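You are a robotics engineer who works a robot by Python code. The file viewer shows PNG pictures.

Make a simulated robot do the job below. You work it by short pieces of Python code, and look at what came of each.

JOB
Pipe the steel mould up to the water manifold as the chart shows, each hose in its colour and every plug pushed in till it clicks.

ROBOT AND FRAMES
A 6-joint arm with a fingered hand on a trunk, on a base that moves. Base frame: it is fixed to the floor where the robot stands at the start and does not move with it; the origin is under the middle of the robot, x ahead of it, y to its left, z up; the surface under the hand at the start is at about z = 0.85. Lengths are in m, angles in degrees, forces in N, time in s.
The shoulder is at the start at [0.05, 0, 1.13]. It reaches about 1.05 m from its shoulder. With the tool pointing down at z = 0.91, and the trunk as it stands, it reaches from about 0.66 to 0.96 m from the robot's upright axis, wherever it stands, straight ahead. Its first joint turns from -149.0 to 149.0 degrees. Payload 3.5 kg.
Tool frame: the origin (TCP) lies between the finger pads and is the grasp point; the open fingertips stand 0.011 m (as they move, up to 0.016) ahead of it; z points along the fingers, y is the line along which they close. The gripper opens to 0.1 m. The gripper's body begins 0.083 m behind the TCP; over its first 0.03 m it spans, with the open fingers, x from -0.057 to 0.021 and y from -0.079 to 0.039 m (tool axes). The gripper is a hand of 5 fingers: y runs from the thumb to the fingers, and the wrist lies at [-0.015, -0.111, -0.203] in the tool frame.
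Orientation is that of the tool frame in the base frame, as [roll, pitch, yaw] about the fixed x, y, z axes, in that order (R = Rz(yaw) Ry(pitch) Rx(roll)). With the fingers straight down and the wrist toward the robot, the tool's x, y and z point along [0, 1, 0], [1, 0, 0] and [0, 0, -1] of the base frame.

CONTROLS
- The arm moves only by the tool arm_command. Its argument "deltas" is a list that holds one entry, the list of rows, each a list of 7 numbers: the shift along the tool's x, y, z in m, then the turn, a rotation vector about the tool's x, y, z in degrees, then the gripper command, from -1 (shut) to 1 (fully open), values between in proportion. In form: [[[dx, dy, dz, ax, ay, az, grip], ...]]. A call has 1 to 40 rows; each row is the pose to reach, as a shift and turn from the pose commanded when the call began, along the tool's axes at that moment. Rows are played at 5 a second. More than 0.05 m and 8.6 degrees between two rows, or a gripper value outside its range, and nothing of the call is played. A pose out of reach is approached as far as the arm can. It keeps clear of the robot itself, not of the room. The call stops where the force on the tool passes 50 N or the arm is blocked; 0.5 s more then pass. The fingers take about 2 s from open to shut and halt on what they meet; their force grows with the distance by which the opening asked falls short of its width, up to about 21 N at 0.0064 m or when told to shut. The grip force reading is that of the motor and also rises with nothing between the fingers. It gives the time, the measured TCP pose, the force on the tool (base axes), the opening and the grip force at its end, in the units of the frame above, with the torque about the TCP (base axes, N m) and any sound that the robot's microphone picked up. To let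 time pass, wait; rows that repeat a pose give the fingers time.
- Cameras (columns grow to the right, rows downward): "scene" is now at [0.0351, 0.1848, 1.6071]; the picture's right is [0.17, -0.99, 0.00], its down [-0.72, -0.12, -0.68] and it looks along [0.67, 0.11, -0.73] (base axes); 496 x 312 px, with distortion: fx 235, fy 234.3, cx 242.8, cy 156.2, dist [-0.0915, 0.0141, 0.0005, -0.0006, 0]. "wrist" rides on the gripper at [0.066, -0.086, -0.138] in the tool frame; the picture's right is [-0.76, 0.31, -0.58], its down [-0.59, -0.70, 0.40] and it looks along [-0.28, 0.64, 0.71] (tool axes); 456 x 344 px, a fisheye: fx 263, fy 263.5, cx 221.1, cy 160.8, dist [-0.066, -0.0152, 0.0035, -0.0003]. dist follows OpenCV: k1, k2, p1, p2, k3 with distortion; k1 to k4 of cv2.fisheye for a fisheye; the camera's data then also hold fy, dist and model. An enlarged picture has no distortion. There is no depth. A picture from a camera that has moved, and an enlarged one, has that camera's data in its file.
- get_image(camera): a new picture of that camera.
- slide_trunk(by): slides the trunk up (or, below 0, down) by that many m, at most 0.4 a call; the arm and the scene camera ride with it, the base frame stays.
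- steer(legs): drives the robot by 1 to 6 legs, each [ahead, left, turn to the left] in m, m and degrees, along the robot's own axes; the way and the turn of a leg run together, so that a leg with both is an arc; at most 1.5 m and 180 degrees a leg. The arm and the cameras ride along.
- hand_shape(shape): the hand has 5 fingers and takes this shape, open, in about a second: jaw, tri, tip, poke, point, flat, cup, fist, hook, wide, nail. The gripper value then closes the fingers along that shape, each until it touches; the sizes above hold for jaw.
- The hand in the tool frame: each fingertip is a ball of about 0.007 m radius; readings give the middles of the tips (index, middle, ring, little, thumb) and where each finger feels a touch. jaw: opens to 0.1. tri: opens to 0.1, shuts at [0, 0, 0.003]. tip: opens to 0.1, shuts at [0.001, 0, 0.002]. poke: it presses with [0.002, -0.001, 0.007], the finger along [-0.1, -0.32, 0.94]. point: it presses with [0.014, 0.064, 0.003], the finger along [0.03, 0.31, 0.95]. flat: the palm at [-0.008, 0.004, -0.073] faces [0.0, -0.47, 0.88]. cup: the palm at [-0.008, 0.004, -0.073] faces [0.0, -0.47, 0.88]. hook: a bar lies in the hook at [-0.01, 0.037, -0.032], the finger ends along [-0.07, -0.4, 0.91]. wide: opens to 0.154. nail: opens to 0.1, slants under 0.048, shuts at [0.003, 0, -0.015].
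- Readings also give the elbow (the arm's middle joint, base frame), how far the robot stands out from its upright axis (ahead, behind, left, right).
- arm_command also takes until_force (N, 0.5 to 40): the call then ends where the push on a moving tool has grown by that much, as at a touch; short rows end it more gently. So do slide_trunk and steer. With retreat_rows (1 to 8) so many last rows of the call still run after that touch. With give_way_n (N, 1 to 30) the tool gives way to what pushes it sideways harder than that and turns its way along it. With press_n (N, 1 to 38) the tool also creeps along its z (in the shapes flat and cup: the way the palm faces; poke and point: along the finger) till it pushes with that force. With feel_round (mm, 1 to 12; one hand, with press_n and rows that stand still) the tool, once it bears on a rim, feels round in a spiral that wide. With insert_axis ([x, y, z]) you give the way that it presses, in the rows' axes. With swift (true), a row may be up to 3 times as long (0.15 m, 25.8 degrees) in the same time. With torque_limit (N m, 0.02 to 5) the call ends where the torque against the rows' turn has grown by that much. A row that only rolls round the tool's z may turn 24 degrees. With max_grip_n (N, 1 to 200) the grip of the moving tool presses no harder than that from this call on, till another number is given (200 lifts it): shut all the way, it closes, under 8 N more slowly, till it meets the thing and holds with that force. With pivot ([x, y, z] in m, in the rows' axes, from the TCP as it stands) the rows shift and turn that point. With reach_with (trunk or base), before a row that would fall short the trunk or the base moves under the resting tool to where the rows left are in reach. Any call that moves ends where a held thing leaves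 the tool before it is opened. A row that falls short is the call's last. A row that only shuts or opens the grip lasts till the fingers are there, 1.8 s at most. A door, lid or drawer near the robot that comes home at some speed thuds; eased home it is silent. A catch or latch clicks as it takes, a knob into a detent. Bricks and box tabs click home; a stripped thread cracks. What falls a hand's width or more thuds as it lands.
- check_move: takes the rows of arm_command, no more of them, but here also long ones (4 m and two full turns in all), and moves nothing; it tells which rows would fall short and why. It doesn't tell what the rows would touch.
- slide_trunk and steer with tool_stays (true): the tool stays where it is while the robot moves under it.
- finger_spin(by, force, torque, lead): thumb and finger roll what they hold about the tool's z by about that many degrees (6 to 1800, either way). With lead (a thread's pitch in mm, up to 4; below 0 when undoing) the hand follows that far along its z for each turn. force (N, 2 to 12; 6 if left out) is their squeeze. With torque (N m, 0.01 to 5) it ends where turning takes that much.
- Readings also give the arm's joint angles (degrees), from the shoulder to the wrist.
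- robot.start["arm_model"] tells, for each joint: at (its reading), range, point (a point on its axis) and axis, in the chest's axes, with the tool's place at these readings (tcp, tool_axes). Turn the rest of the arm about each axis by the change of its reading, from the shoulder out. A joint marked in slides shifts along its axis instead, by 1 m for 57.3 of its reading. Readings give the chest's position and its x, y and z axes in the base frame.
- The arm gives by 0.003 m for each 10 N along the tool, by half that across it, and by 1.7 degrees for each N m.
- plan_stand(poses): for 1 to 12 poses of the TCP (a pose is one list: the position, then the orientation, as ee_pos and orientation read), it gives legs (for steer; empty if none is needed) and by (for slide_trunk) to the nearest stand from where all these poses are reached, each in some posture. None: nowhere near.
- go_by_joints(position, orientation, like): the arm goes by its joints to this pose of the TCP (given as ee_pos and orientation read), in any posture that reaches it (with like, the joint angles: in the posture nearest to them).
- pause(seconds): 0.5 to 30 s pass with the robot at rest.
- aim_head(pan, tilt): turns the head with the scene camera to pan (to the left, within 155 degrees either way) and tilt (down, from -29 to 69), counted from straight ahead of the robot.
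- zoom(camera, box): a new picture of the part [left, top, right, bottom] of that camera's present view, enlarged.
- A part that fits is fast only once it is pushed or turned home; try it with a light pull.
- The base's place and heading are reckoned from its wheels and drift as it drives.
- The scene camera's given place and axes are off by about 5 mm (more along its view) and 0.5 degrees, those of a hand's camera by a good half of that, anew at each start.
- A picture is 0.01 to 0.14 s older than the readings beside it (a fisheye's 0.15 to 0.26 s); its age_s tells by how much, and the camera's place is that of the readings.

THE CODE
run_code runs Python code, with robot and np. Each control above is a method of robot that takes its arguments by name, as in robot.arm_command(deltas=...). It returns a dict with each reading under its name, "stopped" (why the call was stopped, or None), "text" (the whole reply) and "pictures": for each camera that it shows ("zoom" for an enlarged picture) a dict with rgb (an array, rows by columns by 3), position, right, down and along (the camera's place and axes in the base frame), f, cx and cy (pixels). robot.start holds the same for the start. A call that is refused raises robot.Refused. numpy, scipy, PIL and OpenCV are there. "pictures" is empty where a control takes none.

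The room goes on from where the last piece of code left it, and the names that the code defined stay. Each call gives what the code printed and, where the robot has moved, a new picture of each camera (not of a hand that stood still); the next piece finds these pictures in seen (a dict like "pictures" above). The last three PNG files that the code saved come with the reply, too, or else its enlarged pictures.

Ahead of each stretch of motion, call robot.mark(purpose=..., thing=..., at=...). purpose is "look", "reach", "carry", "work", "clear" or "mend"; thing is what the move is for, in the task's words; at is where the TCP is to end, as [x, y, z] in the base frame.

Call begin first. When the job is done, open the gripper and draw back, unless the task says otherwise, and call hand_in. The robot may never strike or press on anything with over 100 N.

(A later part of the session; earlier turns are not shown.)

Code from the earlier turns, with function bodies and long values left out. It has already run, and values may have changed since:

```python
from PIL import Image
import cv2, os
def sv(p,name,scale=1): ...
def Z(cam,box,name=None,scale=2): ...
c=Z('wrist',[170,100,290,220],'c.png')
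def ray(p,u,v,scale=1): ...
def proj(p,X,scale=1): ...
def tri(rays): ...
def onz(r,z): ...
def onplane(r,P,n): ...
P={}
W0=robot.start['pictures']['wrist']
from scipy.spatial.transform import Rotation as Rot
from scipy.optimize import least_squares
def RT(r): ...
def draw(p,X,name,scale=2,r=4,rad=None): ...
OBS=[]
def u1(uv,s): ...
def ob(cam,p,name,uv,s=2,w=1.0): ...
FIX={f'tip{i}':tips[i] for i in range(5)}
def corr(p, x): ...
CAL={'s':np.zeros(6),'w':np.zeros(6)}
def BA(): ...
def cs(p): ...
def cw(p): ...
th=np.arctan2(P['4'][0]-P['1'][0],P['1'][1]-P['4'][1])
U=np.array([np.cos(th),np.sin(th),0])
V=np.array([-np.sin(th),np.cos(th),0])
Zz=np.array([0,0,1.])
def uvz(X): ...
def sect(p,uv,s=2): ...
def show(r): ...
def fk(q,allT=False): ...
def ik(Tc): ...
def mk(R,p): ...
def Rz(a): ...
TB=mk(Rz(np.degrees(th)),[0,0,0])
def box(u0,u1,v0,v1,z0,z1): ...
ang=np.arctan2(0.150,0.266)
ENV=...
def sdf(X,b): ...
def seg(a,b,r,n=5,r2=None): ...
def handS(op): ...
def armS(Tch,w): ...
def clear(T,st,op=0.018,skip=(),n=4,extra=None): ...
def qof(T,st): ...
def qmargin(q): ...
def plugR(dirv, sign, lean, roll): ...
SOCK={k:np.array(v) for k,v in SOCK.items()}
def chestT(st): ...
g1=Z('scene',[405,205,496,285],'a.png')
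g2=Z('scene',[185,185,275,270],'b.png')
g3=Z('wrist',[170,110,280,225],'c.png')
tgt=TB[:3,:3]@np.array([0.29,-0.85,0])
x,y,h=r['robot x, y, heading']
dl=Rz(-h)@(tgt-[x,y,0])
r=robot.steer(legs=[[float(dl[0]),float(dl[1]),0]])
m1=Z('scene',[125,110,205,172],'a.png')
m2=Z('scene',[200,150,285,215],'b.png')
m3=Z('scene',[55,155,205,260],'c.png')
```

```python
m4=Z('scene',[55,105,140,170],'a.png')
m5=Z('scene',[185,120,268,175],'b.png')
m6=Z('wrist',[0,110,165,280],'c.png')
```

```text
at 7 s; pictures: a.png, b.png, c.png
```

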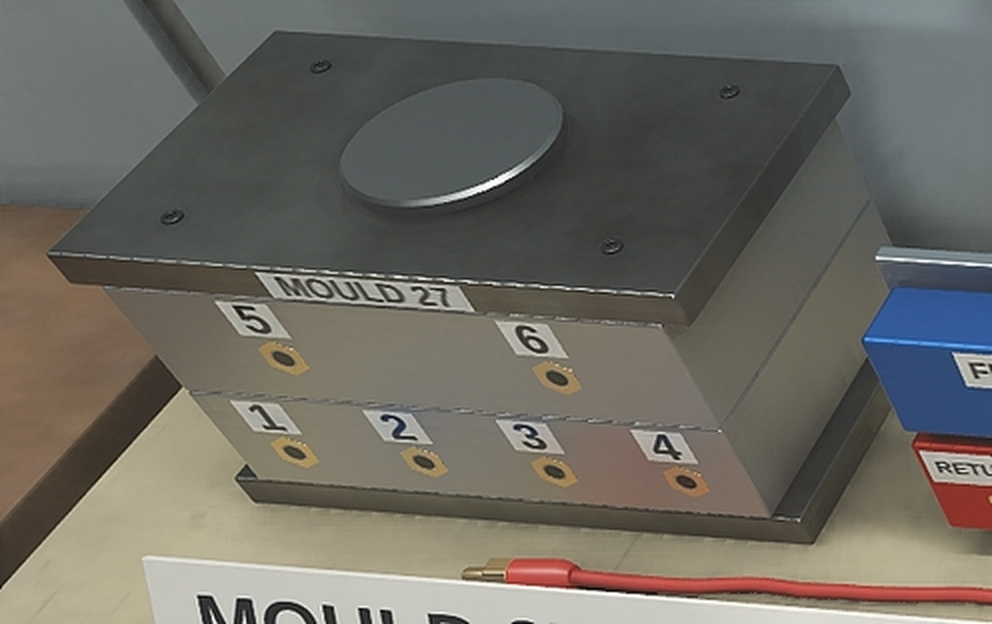

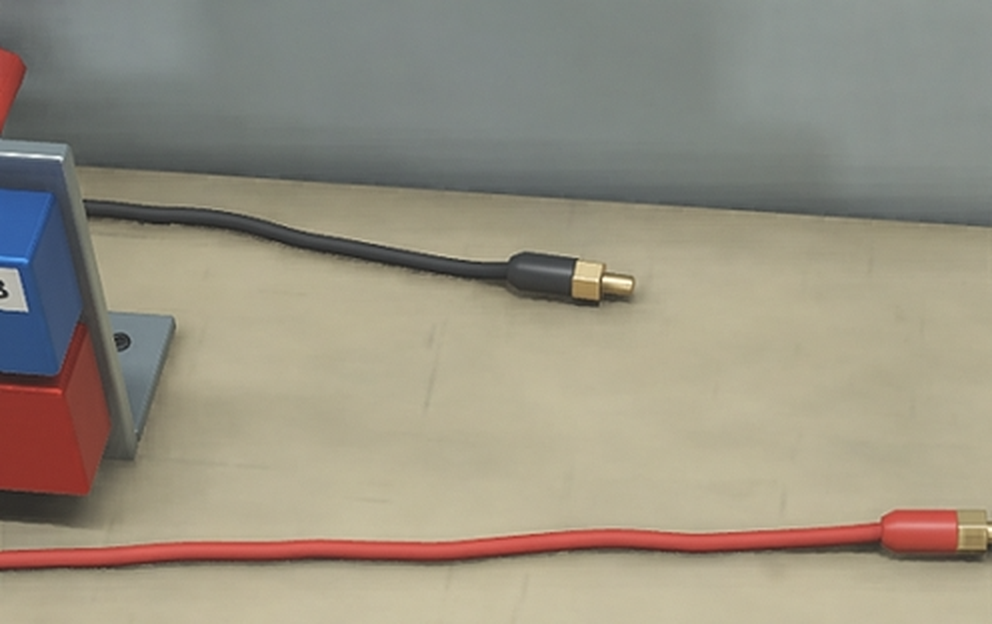

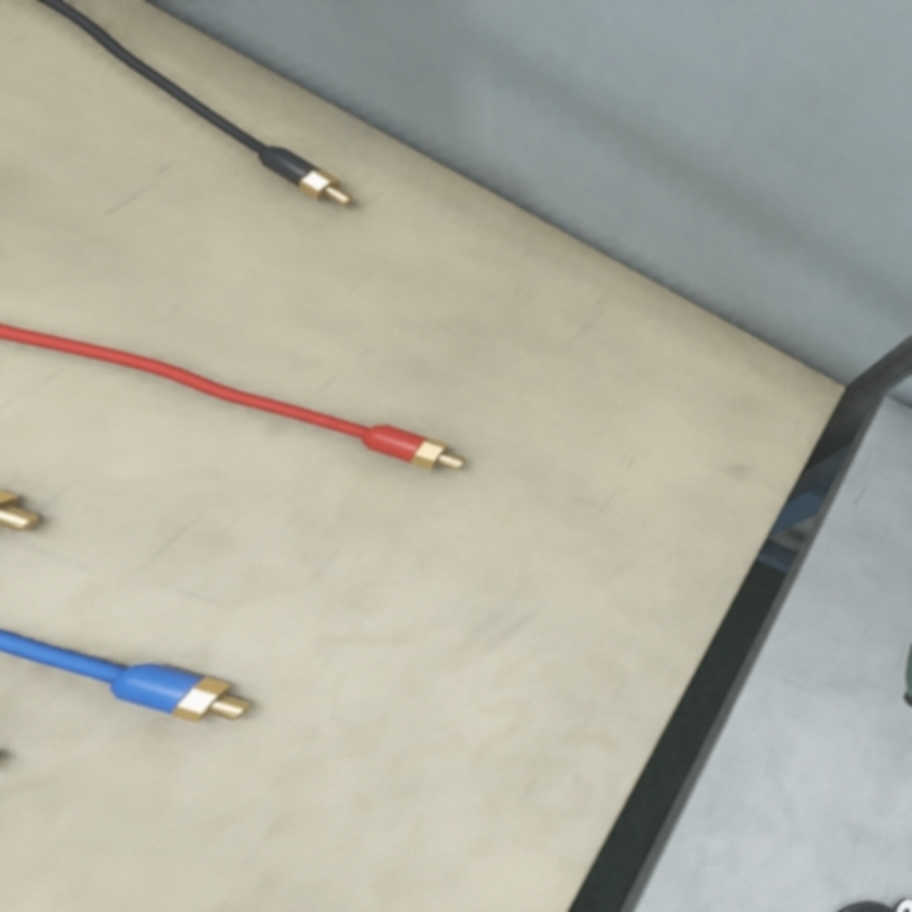

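```python
from scipy.sparse import lil_matrix
OB=[]   # cam, stand, group, pic, name, uv, w
for cam,p,n,uv,w in OBS: OB.append((cam,0,cam+'0',p,n,uv,w))
STAND=1
def ob2(cam,g,p,items,s=2,w=1.0,stand=None):
    for n,uv in items.items(): OB.append((cam,STAND if stand is None else stand,cam+str(g),{k:v for k,v in p.items() if k!='rgb'},n,u1(uv,s),w))
ob2('w',0,c,{'RA':(201,587),'RB':(424,731)},stand=0)
ob2('w','0b',g3,{'RA':(112,614),'RB':(333,748),'FA':(305,607),'FB':(550,763),'blueTL':(177,437)},stand=0)
ob2('s',1,m1,{'RA':(345,480),'RB':(556,496),'FA':(385,379),'FB':(630,397),'blueTL':(185,297)})
ob2('s',1,m4,{'1':(294,452),'2':(423,462),'3':(554,471),'4':(686,482),'5':(283,358),'6':(557,378),'screwFL':(172,216),'screwFR':(611,246),'screwBL':(320,66),'topFL':(49,253),'chartTL':(143,558)})
ob2('s',1,m3,{'chartTL':(105,46),'chartTR':(817,102),'chartBL':(196,484)},w=.6)
ob2('s',1,m2,{'redRtip':(789,161),'blueRtip':(777,432),'blueRrear':(647,421),'redRrear':(668,161),'B2tip':(468,316)},w=.7)
ob2('s',1,m5,{'Ktip':(635,286),'Krear':(507,271)},w=.7)
ob2('w',1,m6,{'Ktip':(349,201),'Krear':(263,153),'redRtip':(463,464),'redRrear':(367,436),'blueRtip':(247,709),'blueRrear':(116,680),'B2tip':(38,521)},w=.5)
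STP={0:np.zeros(3),1:np.zeros(3)};GP={}
def standT(x): return mk(Rz(np.degrees(x[2])),[x[0],x[1],0])   # base frame at that stand -> world
def wcam(p,cam,st,gp=None):
    q=corr(p,CAL[cam] if gp is None else gp);T=standT(st)
    for k in('right','down','along'): q[k]=T[:3,:3]@q[k]
    q['position']=T[:3,:3]@q['position']+T[:3,3];return q
STRUCT=True
def BA2(verbose=True):
    names=sorted({o[4] for o in OB if o[4] not in FIX});groups=sorted({o[2] for o in OB});sts=sorted(k for k in STP if k)
    for n in names:
        if n not in P: P[n]=tri([ray(wcam(o[3],o[0],STP[o[1]]),*o[5]) for o in OB if o[4]==n])[0]
    for g in groups: GP.setdefault(g,np.zeros(6))
    x0=np.concatenate([CAL['s'],CAL['w']]+[STP[k] for k in sts]+[GP[g] for g in groups]+[P[n] for n in names])
    i1=12+3*len(sts);i2=i1+6*len(groups)
    pics={}
    for o in OB: pics.setdefault((o[0],o[1],o[2],o[3]['f'],o[3]['cx'],o[3]['cy']),[]).append(o)
    def unp(x):
        return ({'s':x[:6],'w':x[6:12]},{0:np.zeros(3),**{k:x[12+3*i:15+3*i] for i,k in enumerate(sts)}},{g:x[i1+6*i:i1+6*i+6] for i,g in enumerate(groups)},{**FIX,**{n:x[i2+3*i:i2+3*i+3] for i,n in enumerate(names)}})
    def f(x,ret=False):
        cal,stp,gp,PP=unp(x)
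        r=[x[:3]/np.radians(.6),x[3:6]/np.array([.005,.005,.008]),x[6:9]/np.radians(.35),x[9:12]/.003]
        r+=[stp[k]/np.array([.03,.03,.02]) for k in sts]+[gp[g]/np.r_[[np.radians(.07)]*3,[.0006]*3] for g in groups]
        if STRUCT:
            for row in (['1','2','3','4','RA','RB'],['5','6','FA','FB']):
                zz=np.array([PP[k][2] for k in row]);r.append((zz-zz.mean())/.0003)
            A=np.array([PP[k][:2] for k in ['1','2','3','4','5','6','RA','RB','FA','FB']]);dv=A[0]-A[9];nn=np.array([dv[1],-dv[0]])/np.linalg.norm(dv);e=A@nn;r.append((e-e.mean())/.0005)
        det=[]
        for key,os_ in pics.items():
            q=wcam(os_[0][3],key[0],stp[key[1]],cal[key[0]]+gp[key[2]])
            X=np.array([PP[o[4]] for o in os_])-q['position']
            uv=np.c_[X@q['right'],X@q['down']]/(X@q['along'])[:,None]*q['f']+[q['cx'],q['cy']]
            e=(uv-np.array([o[5] for o in os_]))*np.array([o[6] for o in os_])[:,None]/0.7
            r.append(e.ravel());det+=[(key[2],o[4],ee.round(1)) for o,ee in zip(os_,e)]
        return det if ret else np.concatenate(r)
    s=least_squares(f,x0,x_scale=0.001,loss='soft_l1',f_scale=2)
    cal,stp,gp,PP=unp(s.x);CAL.update(cal);STP.update(stp);GP.update(gp)
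    for n in names:P[n]=PP[n]
    global th,U,V,TB
    dv=P['1']-P['FB'];th=np.arctan2(-dv[0],dv[1]);U=np.array([np.cos(th),np.sin(th),0]);V=np.array([-np.sin(th),np.cos(th),0])
    TB=np.linalg.inv(standT(STP[STAND]))@mk(Rz(np.degrees(th)),[0,0,0])
    for k in SOCK: SOCK[k]=uvz(P[k])
    if verbose:
        print('cost',round(s.cost,1),len(s.fun),'scene',np.degrees(CAL['s'][:3]),CAL['s'][3:],'wrist',np.degrees(CAL['w'][:3]),CAL['w'][3:],'stand',STP[STAND],'th',np.degrees(th))
        print('big',[d_ for d_ in f(s.x,True) if np.abs(d_[2]).max()>1.8])
    return names
names=BA2()
for n in names: print(n,uvz(P[n]))
def tcam(p,cam,g=None):
    q=corr(p,CAL[cam]+(GP.get(cam+str(g),0) if g is not None else 0));T=np.linalg.inv(TB)
    for k in('right','down','along'): q[k]=T[:3,:3]@q[k]
    q['position']=T[:3,:3]@q['position']+T[:3,3];return q
def toolT(r): return np.linalg.inv(TB)@mk(*RT(r))
def standof(r):
    T=np.linalg.inv(TB)@mk(np.array(r['chest axes']).T,r['chest position']);return (T[0,3],T[1,3],np.degrees(np.arctan2(T[1,0],T[0,0])),T[2,3])
print(standof(r))
```

```text
cost 18.8 267 scene [-0.4874 -0.2685 -0.1004] [-0.0058  0.0021  0.0119] wrist [-0.13   -0.3271 -0.165 ] [-0.0014  0.002   0.0015] stand [ 0.0042 -0.02    0.0041] th 4.1094325180586635
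big []
1 [1.02   0.2195 0.8935]
2 [1.02   0.149  0.8934]
3 [1.02   0.078  0.8935]
4 [1.02   0.0075 0.8934]
5 [1.02   0.1841 0.9641]
6 [1.0201 0.0427 0.9641]
B2tip [ 0.9479 -0.5891  0.8546]
FA [ 1.0201 -0.2042  0.9641]
FB [ 1.02   -0.3151  0.9641]
Krear [ 1.1816 -0.502   0.857 ]
Ktip [ 1.1783 -0.5597  0.8567]
RA [ 1.0202 -0.1638  0.8934]
RB [ 1.0201 -0.2647  0.8934]
baseFL_top [1.0219 0.2685 0.8672]
baseFR_bot [ 1.0241 -0.0429  0.8476]
blacktip [ 1.2074 -0.1093  0.8567]
blue2tip [0.8968 0.1251 0.853 ]
blueRrear [ 0.8957 -0.6726  0.859 ]
blueRtip [ 0.8977 -0.7303  0.858 ]
blueTL [ 1.0225 -0.126   1.0035]
bluerear [0.9472 0.2093 0.8537]
chartBL [ 0.6275 -0.0067  0.8525]
chartTL [ 0.778  -0.0062  1.1142]
chartTR [ 0.7784 -0.4302  1.1152]
footL [ 0.8195 -0.0087  0.8477]
red2tip [0.8511 0.1957 0.8526]
redRrear [ 1.0455 -0.6755  0.8584]
redRtip [ 1.051  -0.7331  0.859 ]
redrear [0.9815 0.0621 0.8571]
redtip [0.9769 0.1191 0.8568]
screwBL [1.1714 0.2247 1.0257]
screwFL [1.0508 0.2248 1.0251]
screwFR [1.0503 0.0027 1.0255]
topFL [1.0223 0.2685 1.023 ]
(np.float64(0.29457079170483413), np.float64(-0.8520209352394037), np.float64(-4.2178475246649425), np.float64(1.2139))
at 7 s; pictures: none, as the robot has not moved
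```

```python
def setenv():
    ENV.update({'table':box(.575,1.244,-2,1.6,.8,.848),'mould':box(1.0225,1.2,-.043,.269,.846,1.027),'man':box(1.0225,1.065,-.353,-.125,.876,1.005),'plate':box(1.064,1.078,-.358,-.12,.846,1.018),
     'chart':(Rot.from_rotvec([0,ang,0]).as_matrix(),np.array([.704,-.2185,.982]),np.array([.003,.213,.1535])),'foot':box(.628,.82,-.431,-.006,.846,.851),'rightstuff':box(.6,1.244,-1.8,-1.0,.846,1.15)})
setenv()
st0=standof(r)
SK=[(k,'man') for k in('little','middle','ring','index','thumb')]
for zc in (0.98,1.02,1.06,1.2139):
    st=st0[:3]+(zc,)
    for k,rls in (('RA',(-40,-44,-47)),('RB',(-20,-30)),('FA',(-30,-45,-60,25)),('FB',(-10,-25,25))):
        for rl in rls:
            R=plugR([1,0,0],-1,30,rl);o=[]
            for back in (0.027,0.055):
                T=mk(R,SOCK[k]-[back,0,0]);o+=clear(T,st,n=1,skip=SK)
            print(zc,k,rl,min(o),qof(T,st).round(0))
```

```text
0.98 RA -40 (0.0197, 'boom', 'chart') [-47.  89.   0.  14.  73. -24. -98.]
0.98 RA -44 (0.0213, 'cam', 'foot') [ -47.   87.    0.   14.   85.  -24. -107.]
0.98 RA -47 (0.0147, 'cam', 'foot') [ -46.   87.    0.   14.   93.  -24. -114.]
0.98 RB -20 (0.0273, 'palm', 'man') [-43.  94.   0.  12.  37. -39. -74.]
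0.98 RB -30 (0.0273, 'palm', 'man') [-41.  91.   0.  11.  55. -33. -86.]
0.98 FA -30 (0.0026, 'boom', 'chart') [-45.  97.   0.  13.  44. -34. -73.]
0.98 FA -45 (0.0304, 'boom', 'chart') [-44.  93.   0.  12.  76. -27. -97.]
0.98 FA -60 (0.0323, 'palm', 'man') [ -44.   88.    0.   12.  115.  -29. -127.]
0.98 FA 25 (-0.0069, 'boom', 'chart') [-54. 103.   0.  21.  -8. -76. -56.]
0.98 FB -10 (0.0388, 'boom', 'chart') [-41. 102.   0.  11.  25. -53. -67.]
0.98 FB -25 (0.0473, 'little', 'plate') [-39.  99.   0.  10.  43. -43. -76.]
0.98 FB 25 (-0.0061, 'boom', 'chart') [-48. 105.   0.  16.  -6. -77. -62.]
1.02 RA -40 (0.0164, 'boom', 'chart') [ -47.   85.    0.   14.   80.  -24. -105.]
1.02 RA -44 (0.0213, 'cam', 'foot') [ -47.   84.    0.   14.   92.  -24. -115.]
1.02 RA -47 (0.0147, 'cam', 'foot') [ -46.   83.    0.   14.  100.  -25. -122.]
1.02 RB -20 (0.0273, 'palm', 'man') [-43.  91.   0.  11.  40. -36. -77.]
1.02 RB -30 (0.0273, 'palm', 'man') [-41.  88.   0.  11.  59. -32. -91.]
1.02 FA -30 (0.0017, 'boom', 'chart') [-45.  94.   0.  13.  48. -32. -78.]
1.02 FA -45 (0.0284, 'boom', 'chart') [ -44.   90.    0.   12.   83.  -27. -104.]
1.02 FA -60 (0.0323, 'palm', 'man') [ -44.   85.    0.   12.  120.  -31. -133.]
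1.02 FA 25 (-0.0067, 'boom', 'chart') [-54. 101.   0.  21.  -8. -74. -56.]
1.02 FB -10 (0.0388, 'boom', 'chart') [-41.  99.   0.  11.  26. -50. -69.]
1.02 FB -25 (0.0473, 'little', 'plate') [-39.  96.   0.  10.  46. -40. -80.]
1.02 FB 25 (-0.0048, 'boom', 'chart') [-48. 102.   0.  16.  -6. -74. -61.]
1.06 RA -40 (0.0135, 'boom', 'chart') [ -47.   82.    0.   14.   87.  -23. -113.]
1.06 RA -44 (0.0196, 'boom', 'chart') [ -47.   81.    0.   14.   99.  -24. -123.]
1.06 RA -47 (0.0147, 'cam', 'foot') [ -46.   80.    0.   14.  107.  -25. -129.]
1.06 RB -20 (0.0273, 'palm', 'man') [-43.  87.   0.  12.  43. -34. -81.]
1.06 RB -30 (0.0273, 'palm', 'man') [-41.  85.   0.  11.  64. -30. -97.]
1.06 FA -30 (0.0009, 'boom', 'chart') [-45.  91.   0.  13.  52. -30. -82.]
1.06 FA -45 (0.0263, 'boom', 'chart') [ -44.   86.    0.   12.   89.  -26. -112.]
1.06 FA -60 (0.0323, 'palm', 'man') [ -44.   82.    0.   12.  124.  -32. -139.]
1.06 FA 25 (-0.0066, 'boom', 'chart') [-54.  98.   0.  20.  -9. -71. -55.]
1.06 FB -10 (0.0392, 'boom', 'chart') [-41.  96.   0.  11.  27. -47. -71.]
1.06 FB -25 (0.0473, 'little', 'plate') [-39.  92.   0.   9.  49. -38. -84.]
1.06 FB 25 (-0.0033, 'boom', 'chart') [-48.  99.   0.  16.  -6. -71. -61.]
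1.2139 RA -40 (0.004, 'boom', 'chart') [ -47.   71.    0.   16.  112.  -25. -141.]
1.2139 RA -44 (0.0092, 'boom', 'chart') [ -47.   70.    0.   16.  121.  -28. -147.]
1.2139 RA -47 (0.0132, 'boom', 'chart') [ -46.   69.    0.   17.  126.  -30. -151.]
1.2139 RB -20 (0.0273, 'palm', 'man') [ -43.   75.    0.   13.   61.  -26. -101.]
1.2139 RB -30 (0.0273, 'palm', 'man') [ -41.   72.    0.   13.   87.  -27. -123.]
1.2139 FA -30 (0.0, 'boom', 'chart') [ -45.   78.    0.   14.   74.  -24. -107.]
1.2139 FA -45 (0.0185, 'boom', 'chart') [ -44.   74.    0.   14.  113.  -29. -138.]
1.2139 FA -60 (0.0323, 'palm', 'man') [ -44.   70.    0.   15.  137.  -40. -154.]
1.2139 FA 25 (0.0243, 'boom', 'chart') [-54.  87.   0.  20.  -9. -61. -53.]
1.2139 FB -10 (0.0388, 'boom', 'chart') [-41.  82.   0.  11.  35. -35. -81.]
1.2139 FB -25 (0.0473, 'little', 'plate') [ -39.   79.    0.   10.   66.  -31. -104.]
1.2139 FB 25 (0.0243, 'boom', 'chart') [-48.  87.   0.  15.  -6. -60. -60.]
at 7 s; pictures: none, as the robot has not moved
```

```python
from scipy.spatial.transform import Slerp
from scipy.ndimage import gaussian_filter1d
LAST={'r':r,'g':1.0}
def gof(op): return float(np.clip(op/0.05-1,-1,1))
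def path(T_0,wps,v=0.04,w=7.0,smooth=0.6,g0=None,ease=True):
    """wps: list of (T,grip[,v]); returns list of (T,grip)"""
    g0=LAST['g'] if g0 is None else g0
    Ts=[T_0]+[a[0] for a in wps];gs=[g0]+[a[1] for a in wps];vs=[a[2] if len(a)>2 else v for a in wps]
    s=[0]
    for a_,b_,vv in zip(Ts[:-1],Ts[1:],vs):
        s.append(s[-1]+max(np.linalg.norm(a_[:3,3]-b_[:3,3])/vv,np.degrees(Rot.from_matrix(a_[:3,:3].T@b_[:3,:3]).magnitude())/w,1e-3))
    s=np.array(s);N=400;t=np.linspace(0,s[-1],N)
    pos=np.stack([np.interp(t,s,[T[i,3] for T in Ts]) for i in range(3)],1);g=np.interp(t,s,gs)
    Q=Slerp(s,Rot.from_matrix([T[:3,:3] for T in Ts]))(np.clip(t,0,s[-1])).as_quat()
    for i in range(1,N):
        if Q[i]@Q[i-1]<0: Q[i]*=-1
    X=np.c_[pos,Q]
    if smooth>0 and len(wps)>1:
        sg=min(smooth/s[-1]*N,N/10);Xp=np.vstack([2*X[0]-X[:0:-1],X,2*X[-1]-X[-2::-1]]);X=gaussian_filter1d(Xp,sg,axis=0)[N-1:2*N-1]
    ea=min(2.0,s[-1]) if ease else 0
    n=max(1,int(np.ceil(s[-1]+ea)));tt=np.linspace(0,1,201)*n
    vel=np.minimum(1,np.minimum(tt,n-tt)/ea+1e-6) if ea else np.ones(201)
    cum=np.r_[0,np.cumsum((vel[1:]+vel[:-1])/2)];cum/=cum[-1]
    out=[]
    for k in range(1,n+1):
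        f=np.interp(k,tt,cum)*(N-1);x=np.array([np.interp(f,np.arange(N),X[:,i]) for i in range(7)])
        out.append((mk(Rot.from_quat(x[3:]).as_matrix(),x[:3]),float(np.interp(f,np.arange(N),g))))
    out[-1]=(Ts[-1],gs[-1]);return out
def rows(T_0,pl):
    o=[]
    for T,g in pl:
        D=np.linalg.inv(T_0)@T;o.append([float(a) for a in list(D[:3,3])+list(np.degrees(Rot.from_matrix(D[:3,:3]).as_rotvec()))+[np.clip(g,-1,1)]])
    return o
def audit(pl,st=None,skip=(),op=None,extra=None,n=4):
    st=st or standof(LAST['r']);worst={};qs=[]
    for i,(T,g) in enumerate(pl):
        for dd,k,e in clear(T,st,op=op or max(0.019,0.05*(g+1)),skip=skip,n=6,extra=extra):
            if dd<worst.get((k,e),(9,))[0]: worst[(k,e)]=(dd,i)
        qs.append(qof(T,st))
    qs=np.array(qs)
    print(len(pl),'rows; clear',sorted([(v[0],v[1],k) for k,v in worst.items()])[:n]);print(' qmin',qs.min(0).round(0),'qmax',qs.max(0).round(0),'maxstep',np.abs(np.diff(qs,axis=0)).max(0).round(0) if len(qs)>1 else '')
def cur(): return toolT(LAST['r'])
def brief(r):
    T=toolT(r);Ft=TB[:3,:3].T@np.array(r['force'])
    ex={k:r[k] for k in r if k not in ('text','pictures','chest axes','stands out','head pan, tilt','elbow','chest position','shape','ee_pos','orientation','force','fingertips','trunk travel left (down, up)','robot x, y, heading','joint angles')}
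    print('tcp',T[:3,3],'F',Ft.round(1),ex,'q',r['joint angles'],'chestz',r['chest position'][2]);print('  tips',[r['fingertips'][i] for i in (0,1,4)])
def go(pl,T_0=None,**kw):
    T_0=cur() if T_0 is None else T_0
    r=robot.arm_command(deltas=[rows(T_0,pl)],**kw);LAST['r']=r;LAST['g']=pl[-1][1];LAST['cmd']=pl[-1][0] if not r['stopped'] else toolT(r);brief(r);return r
def mark(purpose,thing,X): robot.mark(purpose=purpose,thing=thing,at=[round(float(a),3) for a in (TB@np.r_[X,1])[:3]])
def shift(T,dv): T=T.copy();T[:3,3]+=np.array(dv);return T
def graspT(tip,dirv,sign,lean,back=0.0417,h=0.0034,roll=0):
    f=np.array([dirv[0],dirv[1],0.]);f/=np.linalg.norm(f)
    return mk(plugR(f,sign,lean,roll),np.array(tip)-f*back+[0,0,h])
tip=uvz(P['redRtip']);dv=tip-uvz(P['redRrear']);tip[2]=0.8575
G=graspT(tip,dv,-1,30)
mark('reach','red hose, right plug',G[:3,3])
r=robot.slide_trunk(by=-0.18);LAST['r']=r;brief(r)
pl=path(cur(),[(shift(G,[0,0,0.11]),gof(0.04)),(shift(G,[0,0,0.045]),gof(0.04),0.03)])
audit(pl)
print(robot.check_move(deltas=[rows(cur(),pl)])['text'])
```

```text
tcp [ 1.0373 -0.8995  1.191 ] F [0.3 0.4 0.9] {'stopped': None, 'clock': 10.0, 'torque': [0.04, 0.04, -0.01], 'opening': 0.0997, 'gripper_force': 0.0} q [0.8, 121.9, 0.0, 11.7, 0.4, -84.9, -0.6] chestz 1.0322
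  tips [[0.0088, 0.0554, -0.0002], [-0.0092, 0.0566, 0.0035], [0.0005, -0.0581, 0.0027]]
12 rows; clear [(0.0455, 11, ('index', 'table')), (0.0483, 11, ('thumb', 'table')), (0.0519, 11, ('middle', 'table')), (0.0757, 0, ('boom', 'rightstuff'))]
 qmin [-27.  95.   0.   9. -37. -84.  -0.] qmax [ -0. 121.   0.  11.  -1. -67.  13.] maxstep [4. 3. 0. 1. 5. 2. 2.]
every row is in reach
fingertips at the last pose, as now bent (base frame): [[1.14, -0.584, 0.901], [1.145, -0.601, 0.906], [1.071, -0.603, 0.952], [1.073, -0.607, 0.964], [1.03, -0.612, 0.903]]
at 10 s; pictures: scene, wrist
```

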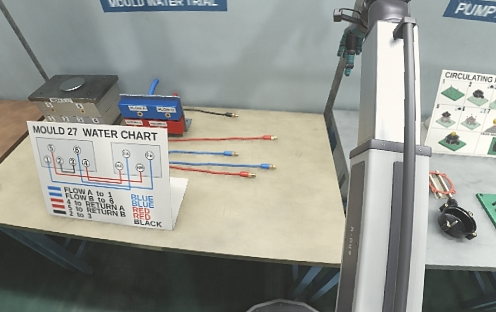

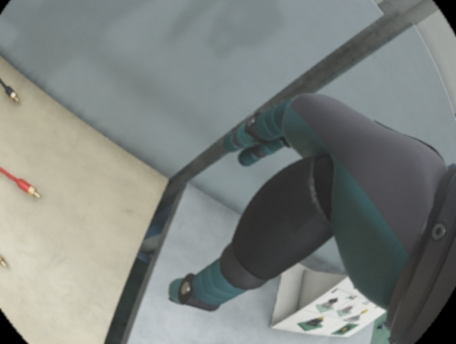

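```python
n1=Z('scene',[112,88,195,140]);n2=Z('scene',[205,125,290,185]);n3=Z('wrist',[0,70,130,200])
r=go(pl)
k1=Z('wrist',[130,130,290,290],'c.png')
sv(n1,'a.png',2);sv(n3,'b.png',2)
```

```text
tcp [ 1.0476 -0.6924  0.9054] F [-0.5  0.   0.8] {'stopped': None, 'clock': 13.3, 'torque': [0.0, 0.0, 0.04], 'opening': 0.0399, 'gripper_force': 0.0, "joints allow a turn about the tool's z of": [90.0, -70.0]} q [-26.7, 95.2, 0.0, 8.7, -37.4, -66.7, 12.8] chestz 1.0313
  tips [[0.0092, 0.0268, 0.0045], [-0.0086, 0.0267, 0.0043], [0.0004, -0.0281, 0.003]]
at 13 s; pictures: scene, wrist, c.png, a.png, b.png
```

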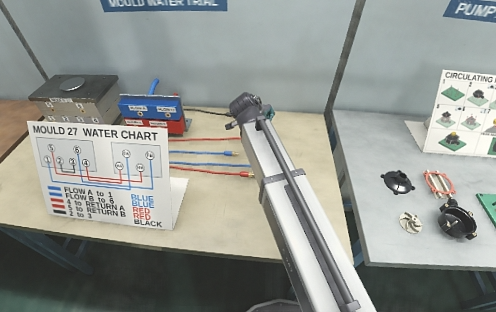

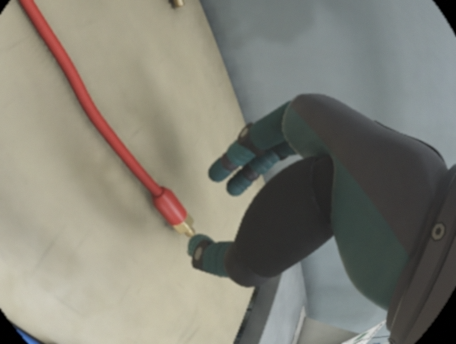

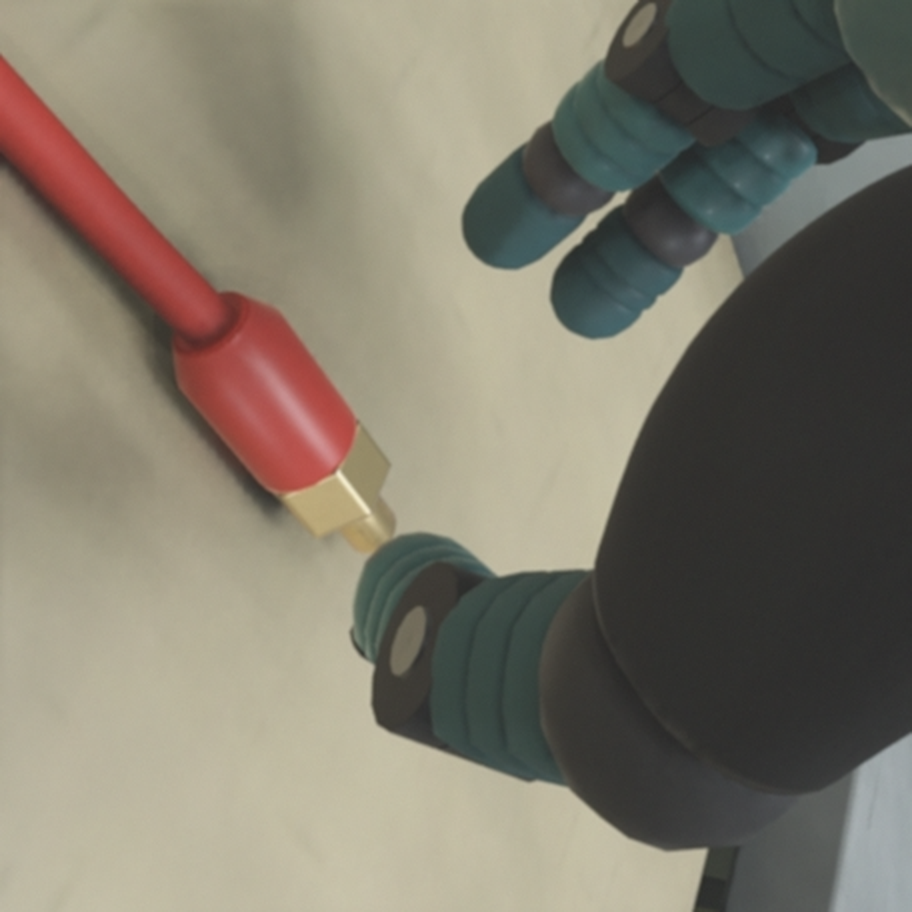

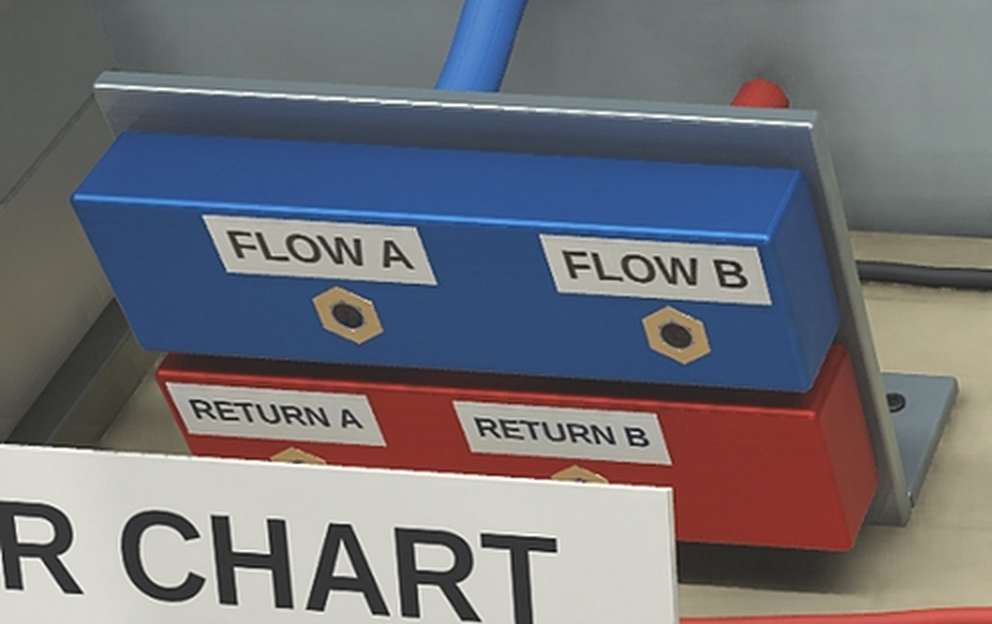

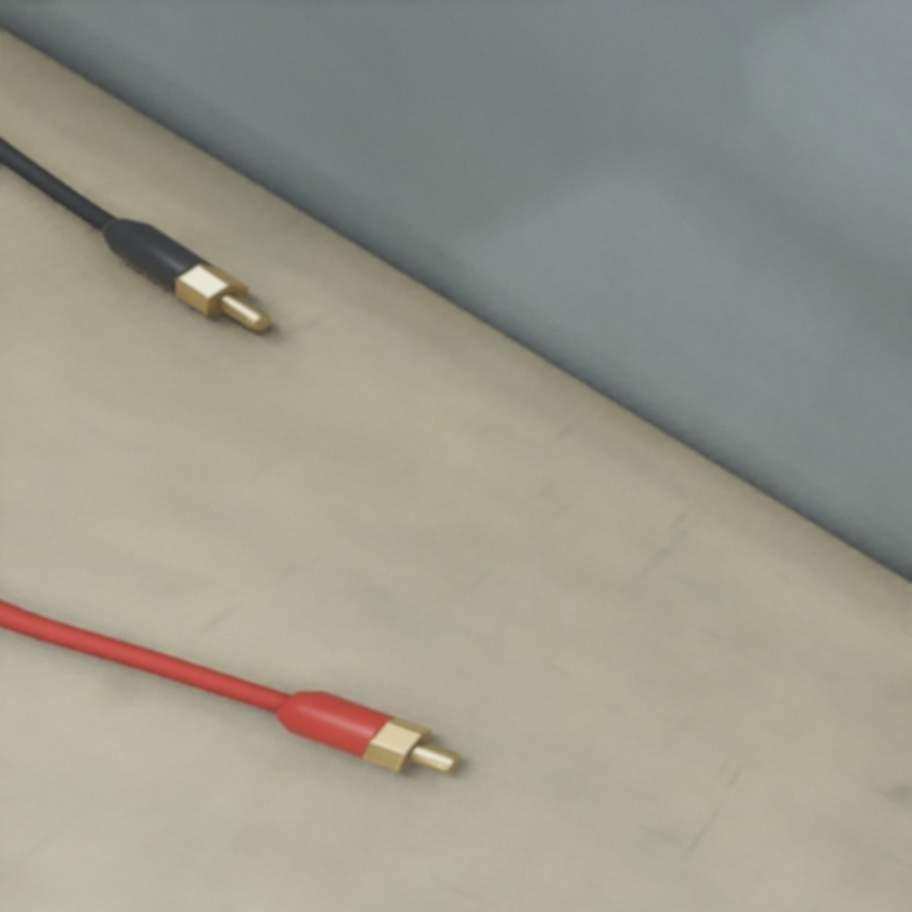

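```python
PROF=[(0,.0035),(.0015,.0044),(.015,.0044),(.015,.0098),(.027,.0098),(.027,.0092),(.052,.0092),(.058,.006)]
def basis(f):
    f=np.array(f,float);f/=np.linalg.norm(f);a=np.cross(Zz,f);a/=np.linalg.norm(a);return f,a,np.cross(f,a)
def plugcurves(tip,f):
    f,a,b=basis(f);t=np.linspace(0,2*np.pi,40)
    return [np.array(tip)-f*s+rr*(np.outer(np.cos(t),a)+np.outer(np.sin(t),b)) for s,rr in PROF[1:]]
def sockcurves(S):
    t=np.linspace(0,2*np.pi,40);return [S+rr*np.c_[0*t,np.cos(t),np.sin(t)] for rr in(.0052,.011)]
def tipcurves(r,cam):
    T=toolT(r);o=[];t=np.linspace(0,2*np.pi,40)
    for i in(0,1,4):
        X=T[:3,:3]@r['fingertips'][i]+T[:3,3];f,a,b=basis(X-cam['position']);o.append(X+.0065*(np.outer(np.cos(t),a)+np.outer(np.sin(t),b)))
    return o
def over(q,curves,name,scale=2,cols=None):
    im=cv2.resize(q['rgb'],None,fx=scale,fy=scale,interpolation=cv2.INTER_CUBIC).copy()
    for i,c_ in enumerate(curves):
        if ((c_-q['position'])@q['along']).min()<0.01: continue
        uv=proj(q,c_,scale)
        cv2.polylines(im,[np.round(uv*16).astype(np.int32)],False,(255,255,0) if cols is None else cols[i],1,cv2.LINE_AA,4)
    Image.fromarray(im).save(name)
q=tcam(k1,'w')
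over(q,plugcurves(tip,[dv[0],dv[1],0])+tipcurves(r,q),'a.png')
sv(n2,'b.png',2)
```

```text
at 13 s; pictures: a.png, b.png
```

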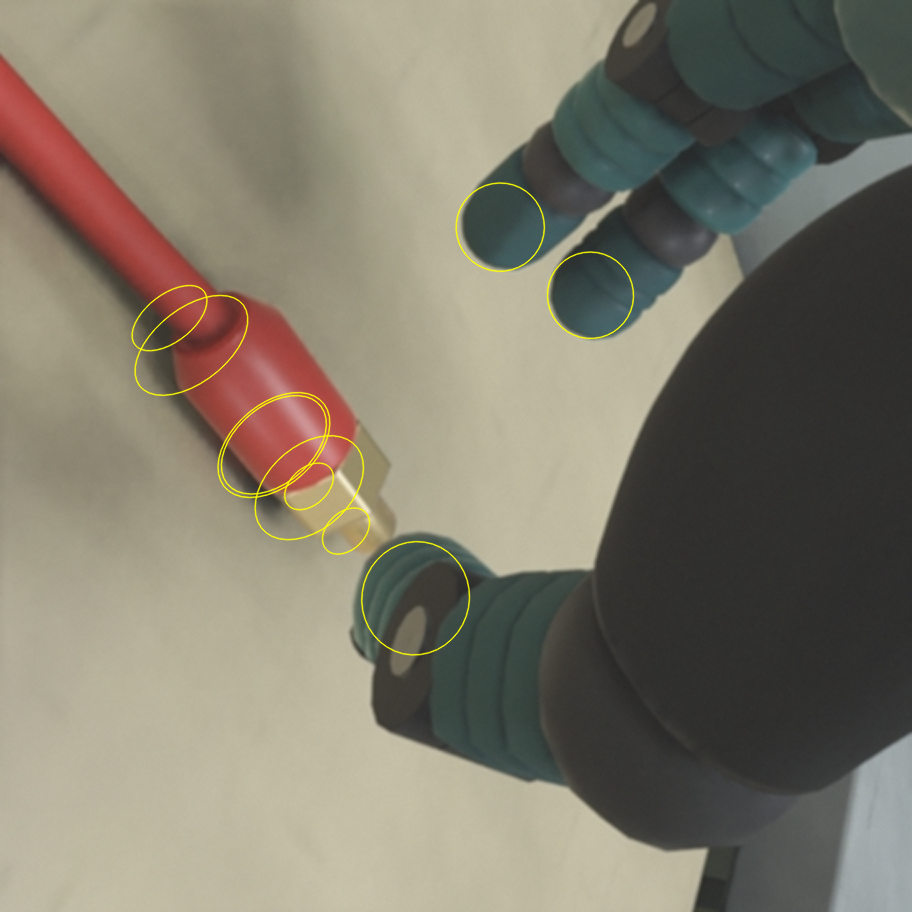

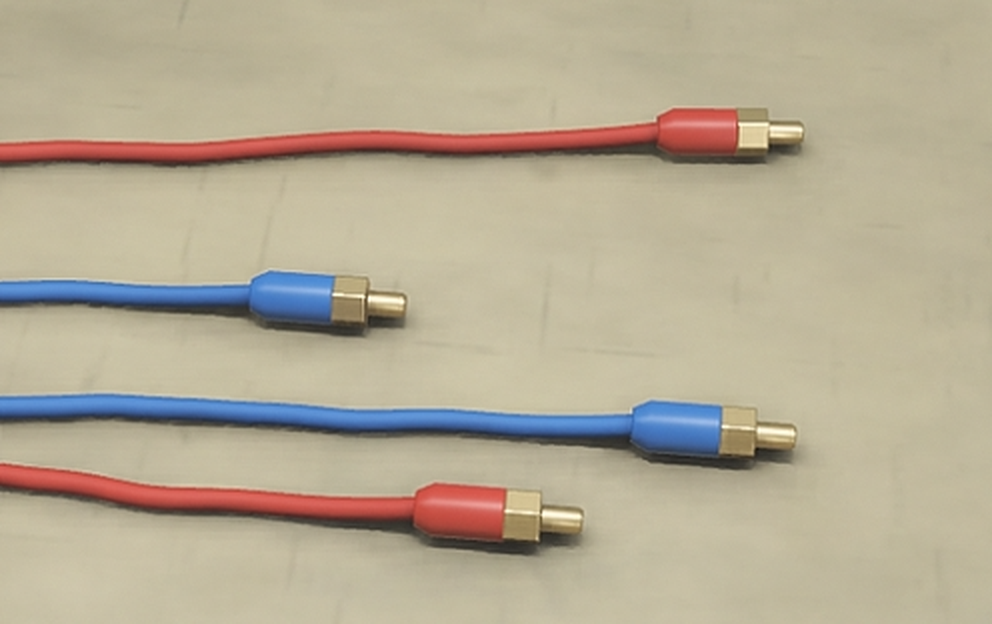

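```python
def camtool(p,r):
    R,t=RT(r);return R.T@(p['position']-t),R.T@p['along'],R.T@p['right']
print(camtool(W0,robot.start));print(camtool(k1,r))
def obtips(cam,g,p,r,items,w=0.3):
    R,t=RT(r)
    for i,uv in items.items():
        n=f'tip{g}_{i}';FIX[n]=R@r['fingertips'][i]+t;ob2(cam,g,p,{n:uv},w=w,stand=0)
obtips('w','t2',k1,r,{0:(505,225),1:(594,295)},w=0.5)
ob2('w',3,k1,{'redRrear':(207,320)},w=0.4)
ob2('w',2,n3,{'redRtip':(458,764),'redRrear':(283,708),'Ktip':(267,325),'Krear':(108,229)},w=.5)
ob2('s',2,n1,{'FA':(347,315),'FB':(675,335),'blueTL':(73,197),'chartTR':(670,489)})
ob2('s',2,n2,{'redRtip':(804,131),'redRrear':(658,132),'B2tip':(407,305),'blueRtip':(797,436),'blueRrear':(632,425),'R1tip':(584,520),'R1rear':(414,508),'B2rear':(249,295)},w=.7)
ob2('s',1,m2,{'R1tip':(608,505),'R1rear':(475,495),'B2rear':(343,307)},w=.7)
P['R1tip']=P['blueRtip']+[-.05,.07,0];P['R1rear']=P['R1tip']+[0,.06,0];P['B2rear']=P['B2tip']+[0,.06,0]
names=BA2()
for n in names: print(n,uvz(P[n]))
```

```text
(array([ 0.0657, -0.0853, -0.1387]), array([-0.2823,  0.6414,  0.7135]), array([-0.7569,  0.3081, -0.5764]))
(array([ 0.066 , -0.0856, -0.1391]), array([-0.2861,  0.6428,  0.7105]), array([-0.755 ,  0.3053, -0.5803]))
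cost 22.4 335 scene [-0.3989 -0.2027 -0.0179] [-0.0058  0.0009  0.016 ] wrist [-0.0874 -0.2099 -0.0355] [-0.0023  0.0023  0.0018] stand [ 0.0007 -0.0161  0.0041] th 3.9967398244489813
big []
1 [1.019  0.2201 0.8965]
2 [1.019  0.1499 0.8964]
3 [1.0191 0.0793 0.8965]
4 [1.0191 0.0091 0.8964]
5 [1.019  0.1849 0.9667]
6 [1.0191 0.0442 0.9667]
B2rear [ 0.9441 -0.5276  0.8611]
B2tip [ 0.9474 -0.5844  0.858 ]
FA [ 1.0191 -0.2014  0.9667]
FB [ 1.019  -0.3117  0.9667]
Krear [ 1.1782 -0.498   0.8619]
Ktip [ 1.1773 -0.5551  0.859 ]
R1rear [ 0.8523 -0.5976  0.8614]
R1tip [ 0.854  -0.6542  0.8598]
RA [ 1.0193 -0.1612  0.8964]
RB [ 1.0192 -0.2616  0.8964]
baseFL_top [1.0212 0.2688 0.8703]
baseFR_bot [ 1.0234 -0.0409  0.8506]
blacktip [ 1.2063 -0.1072  0.8595]
blue2tip [0.8967 0.1261 0.8559]
blueRrear [ 0.8956 -0.6678  0.8616]
blueRtip [ 0.8974 -0.7248  0.8604]
blueTL [ 1.0212 -0.1235  1.0059]
bluerear [0.9469 0.2099 0.8567]
chartBL [ 0.6287 -0.0049  0.855 ]
chartTL [ 0.778  -0.0045  1.1157]
chartTR [ 0.7781 -0.4261  1.1162]
footL [ 0.8198 -0.0069  0.8505]
red2tip [0.8513 0.1964 0.8555]
redRrear [ 1.0439 -0.6707  0.8625]
redRtip [ 1.0505 -0.7274  0.8617]
redrear [0.981  0.0635 0.8601]
redtip [0.9763 0.1202 0.8598]
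screwBL [1.1695 0.2252 1.0282]
screwFL [1.0494 0.2253 1.0275]
screwFR [1.0489 0.0044 1.0278]
topFL [1.0211 0.2688 1.0253]
at 13 s; pictures: none, as the robot has not moved
```

```python
ENV['table']=box(.575,1.244,-2,1.6,.8,.8505);ENV['foot']=box(.628,.82,-.427,-.004,.846,.854)
ENV['chart']=(Rot.from_rotvec([0,ang,0]).as_matrix(),np.array([.704,-.2155,.984]),np.array([.003,.212,.1535]))
ENV['mould']=box(1.021,1.2,-.041,.269,.846,1.028);ENV['man']=box(1.0215,1.065,-.35,-.123,.878,1.007);ENV['plate']=box(1.063,1.078,-.355,-.118,.846,1.02)
q=tcam(k1,'w',3)
rear=onz(ray(q,207,320,2),0.861);dv=uvz(P['redRtip'])-uvz(P['redRrear']);dv[2]=0;dv/=np.linalg.norm(dv);tip=rear+dv*0.0575;print(rear,tip,dv)
over(q,plugcurves(tip,dv)+tipcurves(r,q),'a.png')
G=graspT(tip,dv,-1,26,back=0.0427,h=0.005);print(G[:3,3])
pl=path(cur(),[(shift(G,[0,0,0.006]),gof(0.036),0.015)]);audit(pl)
r=go(pl)
T=LAST['cmd']
r=go([(shift(T,[0,0,-0.002*i]),gof(0.036)) for i in range(1,6)],T_0=T,until_force=1.5)
print(r['text'])
k2=Z('wrist',[150,140,290,280],'b.png')
```

```text
[ 1.0451 -0.6718  0.861 ] [ 1.0518 -0.7289  0.861 ] [ 0.1156 -0.9933  0.    ]
[ 1.0468 -0.6865  0.866 ]
5 rows; clear [(0.0097, 4, ('index', 'table')), (0.0118, 4, ('thumb', 'table')), (0.0149, 4, ('middle', 'table')), (0.056, 4, ('ring', 'table'))]
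 qmin [-27.  93.   0.   8. -37. -66.  13.] qmax [-25.  95.   0.   9. -34. -63.  13.] maxstep [0. 1. 0. 0. 1. 1. 0.]
tcp [ 1.0473 -0.6868  0.872 ] F [-0.5 -0.2 -0.5] {'stopped': None, 'clock': 14.8, 'torque': [-0.03, 0.0, -0.01], 'opening': 0.0364, 'gripper_force': 0.0, "joints allow a turn about the tool's z of": [100.0, -80.0]} q [-25.3, 92.7, 0.0, 8.4, -33.5, -62.5, 13.2] chestz 1.0313
  tips [[0.0094, 0.0255, 0.0039], [-0.0096, 0.0257, 0.0028], [0.0004, -0.0259, 0.0032]]
tcp [ 1.0462 -0.6883  0.8654] F [ 0.3 -1.2  1.1] {'stopped': "stopped in row 5: the force on the tool changed by as much as was asked; the commanded pose now lies on the row's line, as far along as the tool got", 'clock': 16.4, 'torque': [-0.01, -0.02, -0.01], 'opening': 0.037, 'gripper_force': 0.0, 'touch': [[0.0122, 0.0277, 0.0103], None, None, None, None], "joints allow a turn about the tool's z of": [100.0, -80.0], 'stopped in row 5': "the force on the tool changed by as much as was asked; the commanded pose now lies on the row's line, as far along as the tool got"} q [-25.3, 92.0, 0.0, 8.3, -33.8, -62.0, 13.7] chestz 1.0313
  tips [[0.009, 0.0245, 0.0043], [-0.0096, 0.0257, 0.0028], [0.0004, -0.0259, 0.0032]]
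clock: 16.4
ee_pos: [1.0885, -0.602, 0.8654]
orientation: [179.9, 26.1, 100.4]
force: [0.4, -1.2, 1.1]
torque: [-0.01, -0.02, -0.01]
opening: 0.037
gripper_force: 0.0
shape: tri
fingertips: [[0.009, 0.0245, 0.0043], [-0.0096, 0.0257, 0.0028], [-0.0228, -0.0162, -0.0406], [-0.0332, -0.0161, -0.0478], [0.0004, -0.0259, 0.0032]]
touch: [[0.0122, 0.0277, 0.0103], -, -, -, -]
joint angles: [-25.3, 92.0, 0.0, 8.3, -33.8, -62.0, 13.7]
elbow: [0.8737, -0.592, 1.0511]
joints allow a turn about the tool's z of: [100.0, -80.0]
trunk travel left (down, up): [-0.527, 0.183]
robot x, y, heading: [0.3488, -0.8099, -0.2]
stands out: [0.797, 0.345, 0.342, 0.31]
chest position: [0.3493, -0.8105, 1.0313]
chest axes: [[1.0, -0.006, 0.0007], [0.006, 1.0, -0.0012], [-0.0007, 0.0012, 1.0]]
head pan, tilt: [9.7, 46.9]
stopped in row 5: the force on the tool changed by as much as was asked; the commanded pose now lies on the row's line, as far along as the tool got
at 16 s; pictures: scene, wrist, a.png, b.png
```

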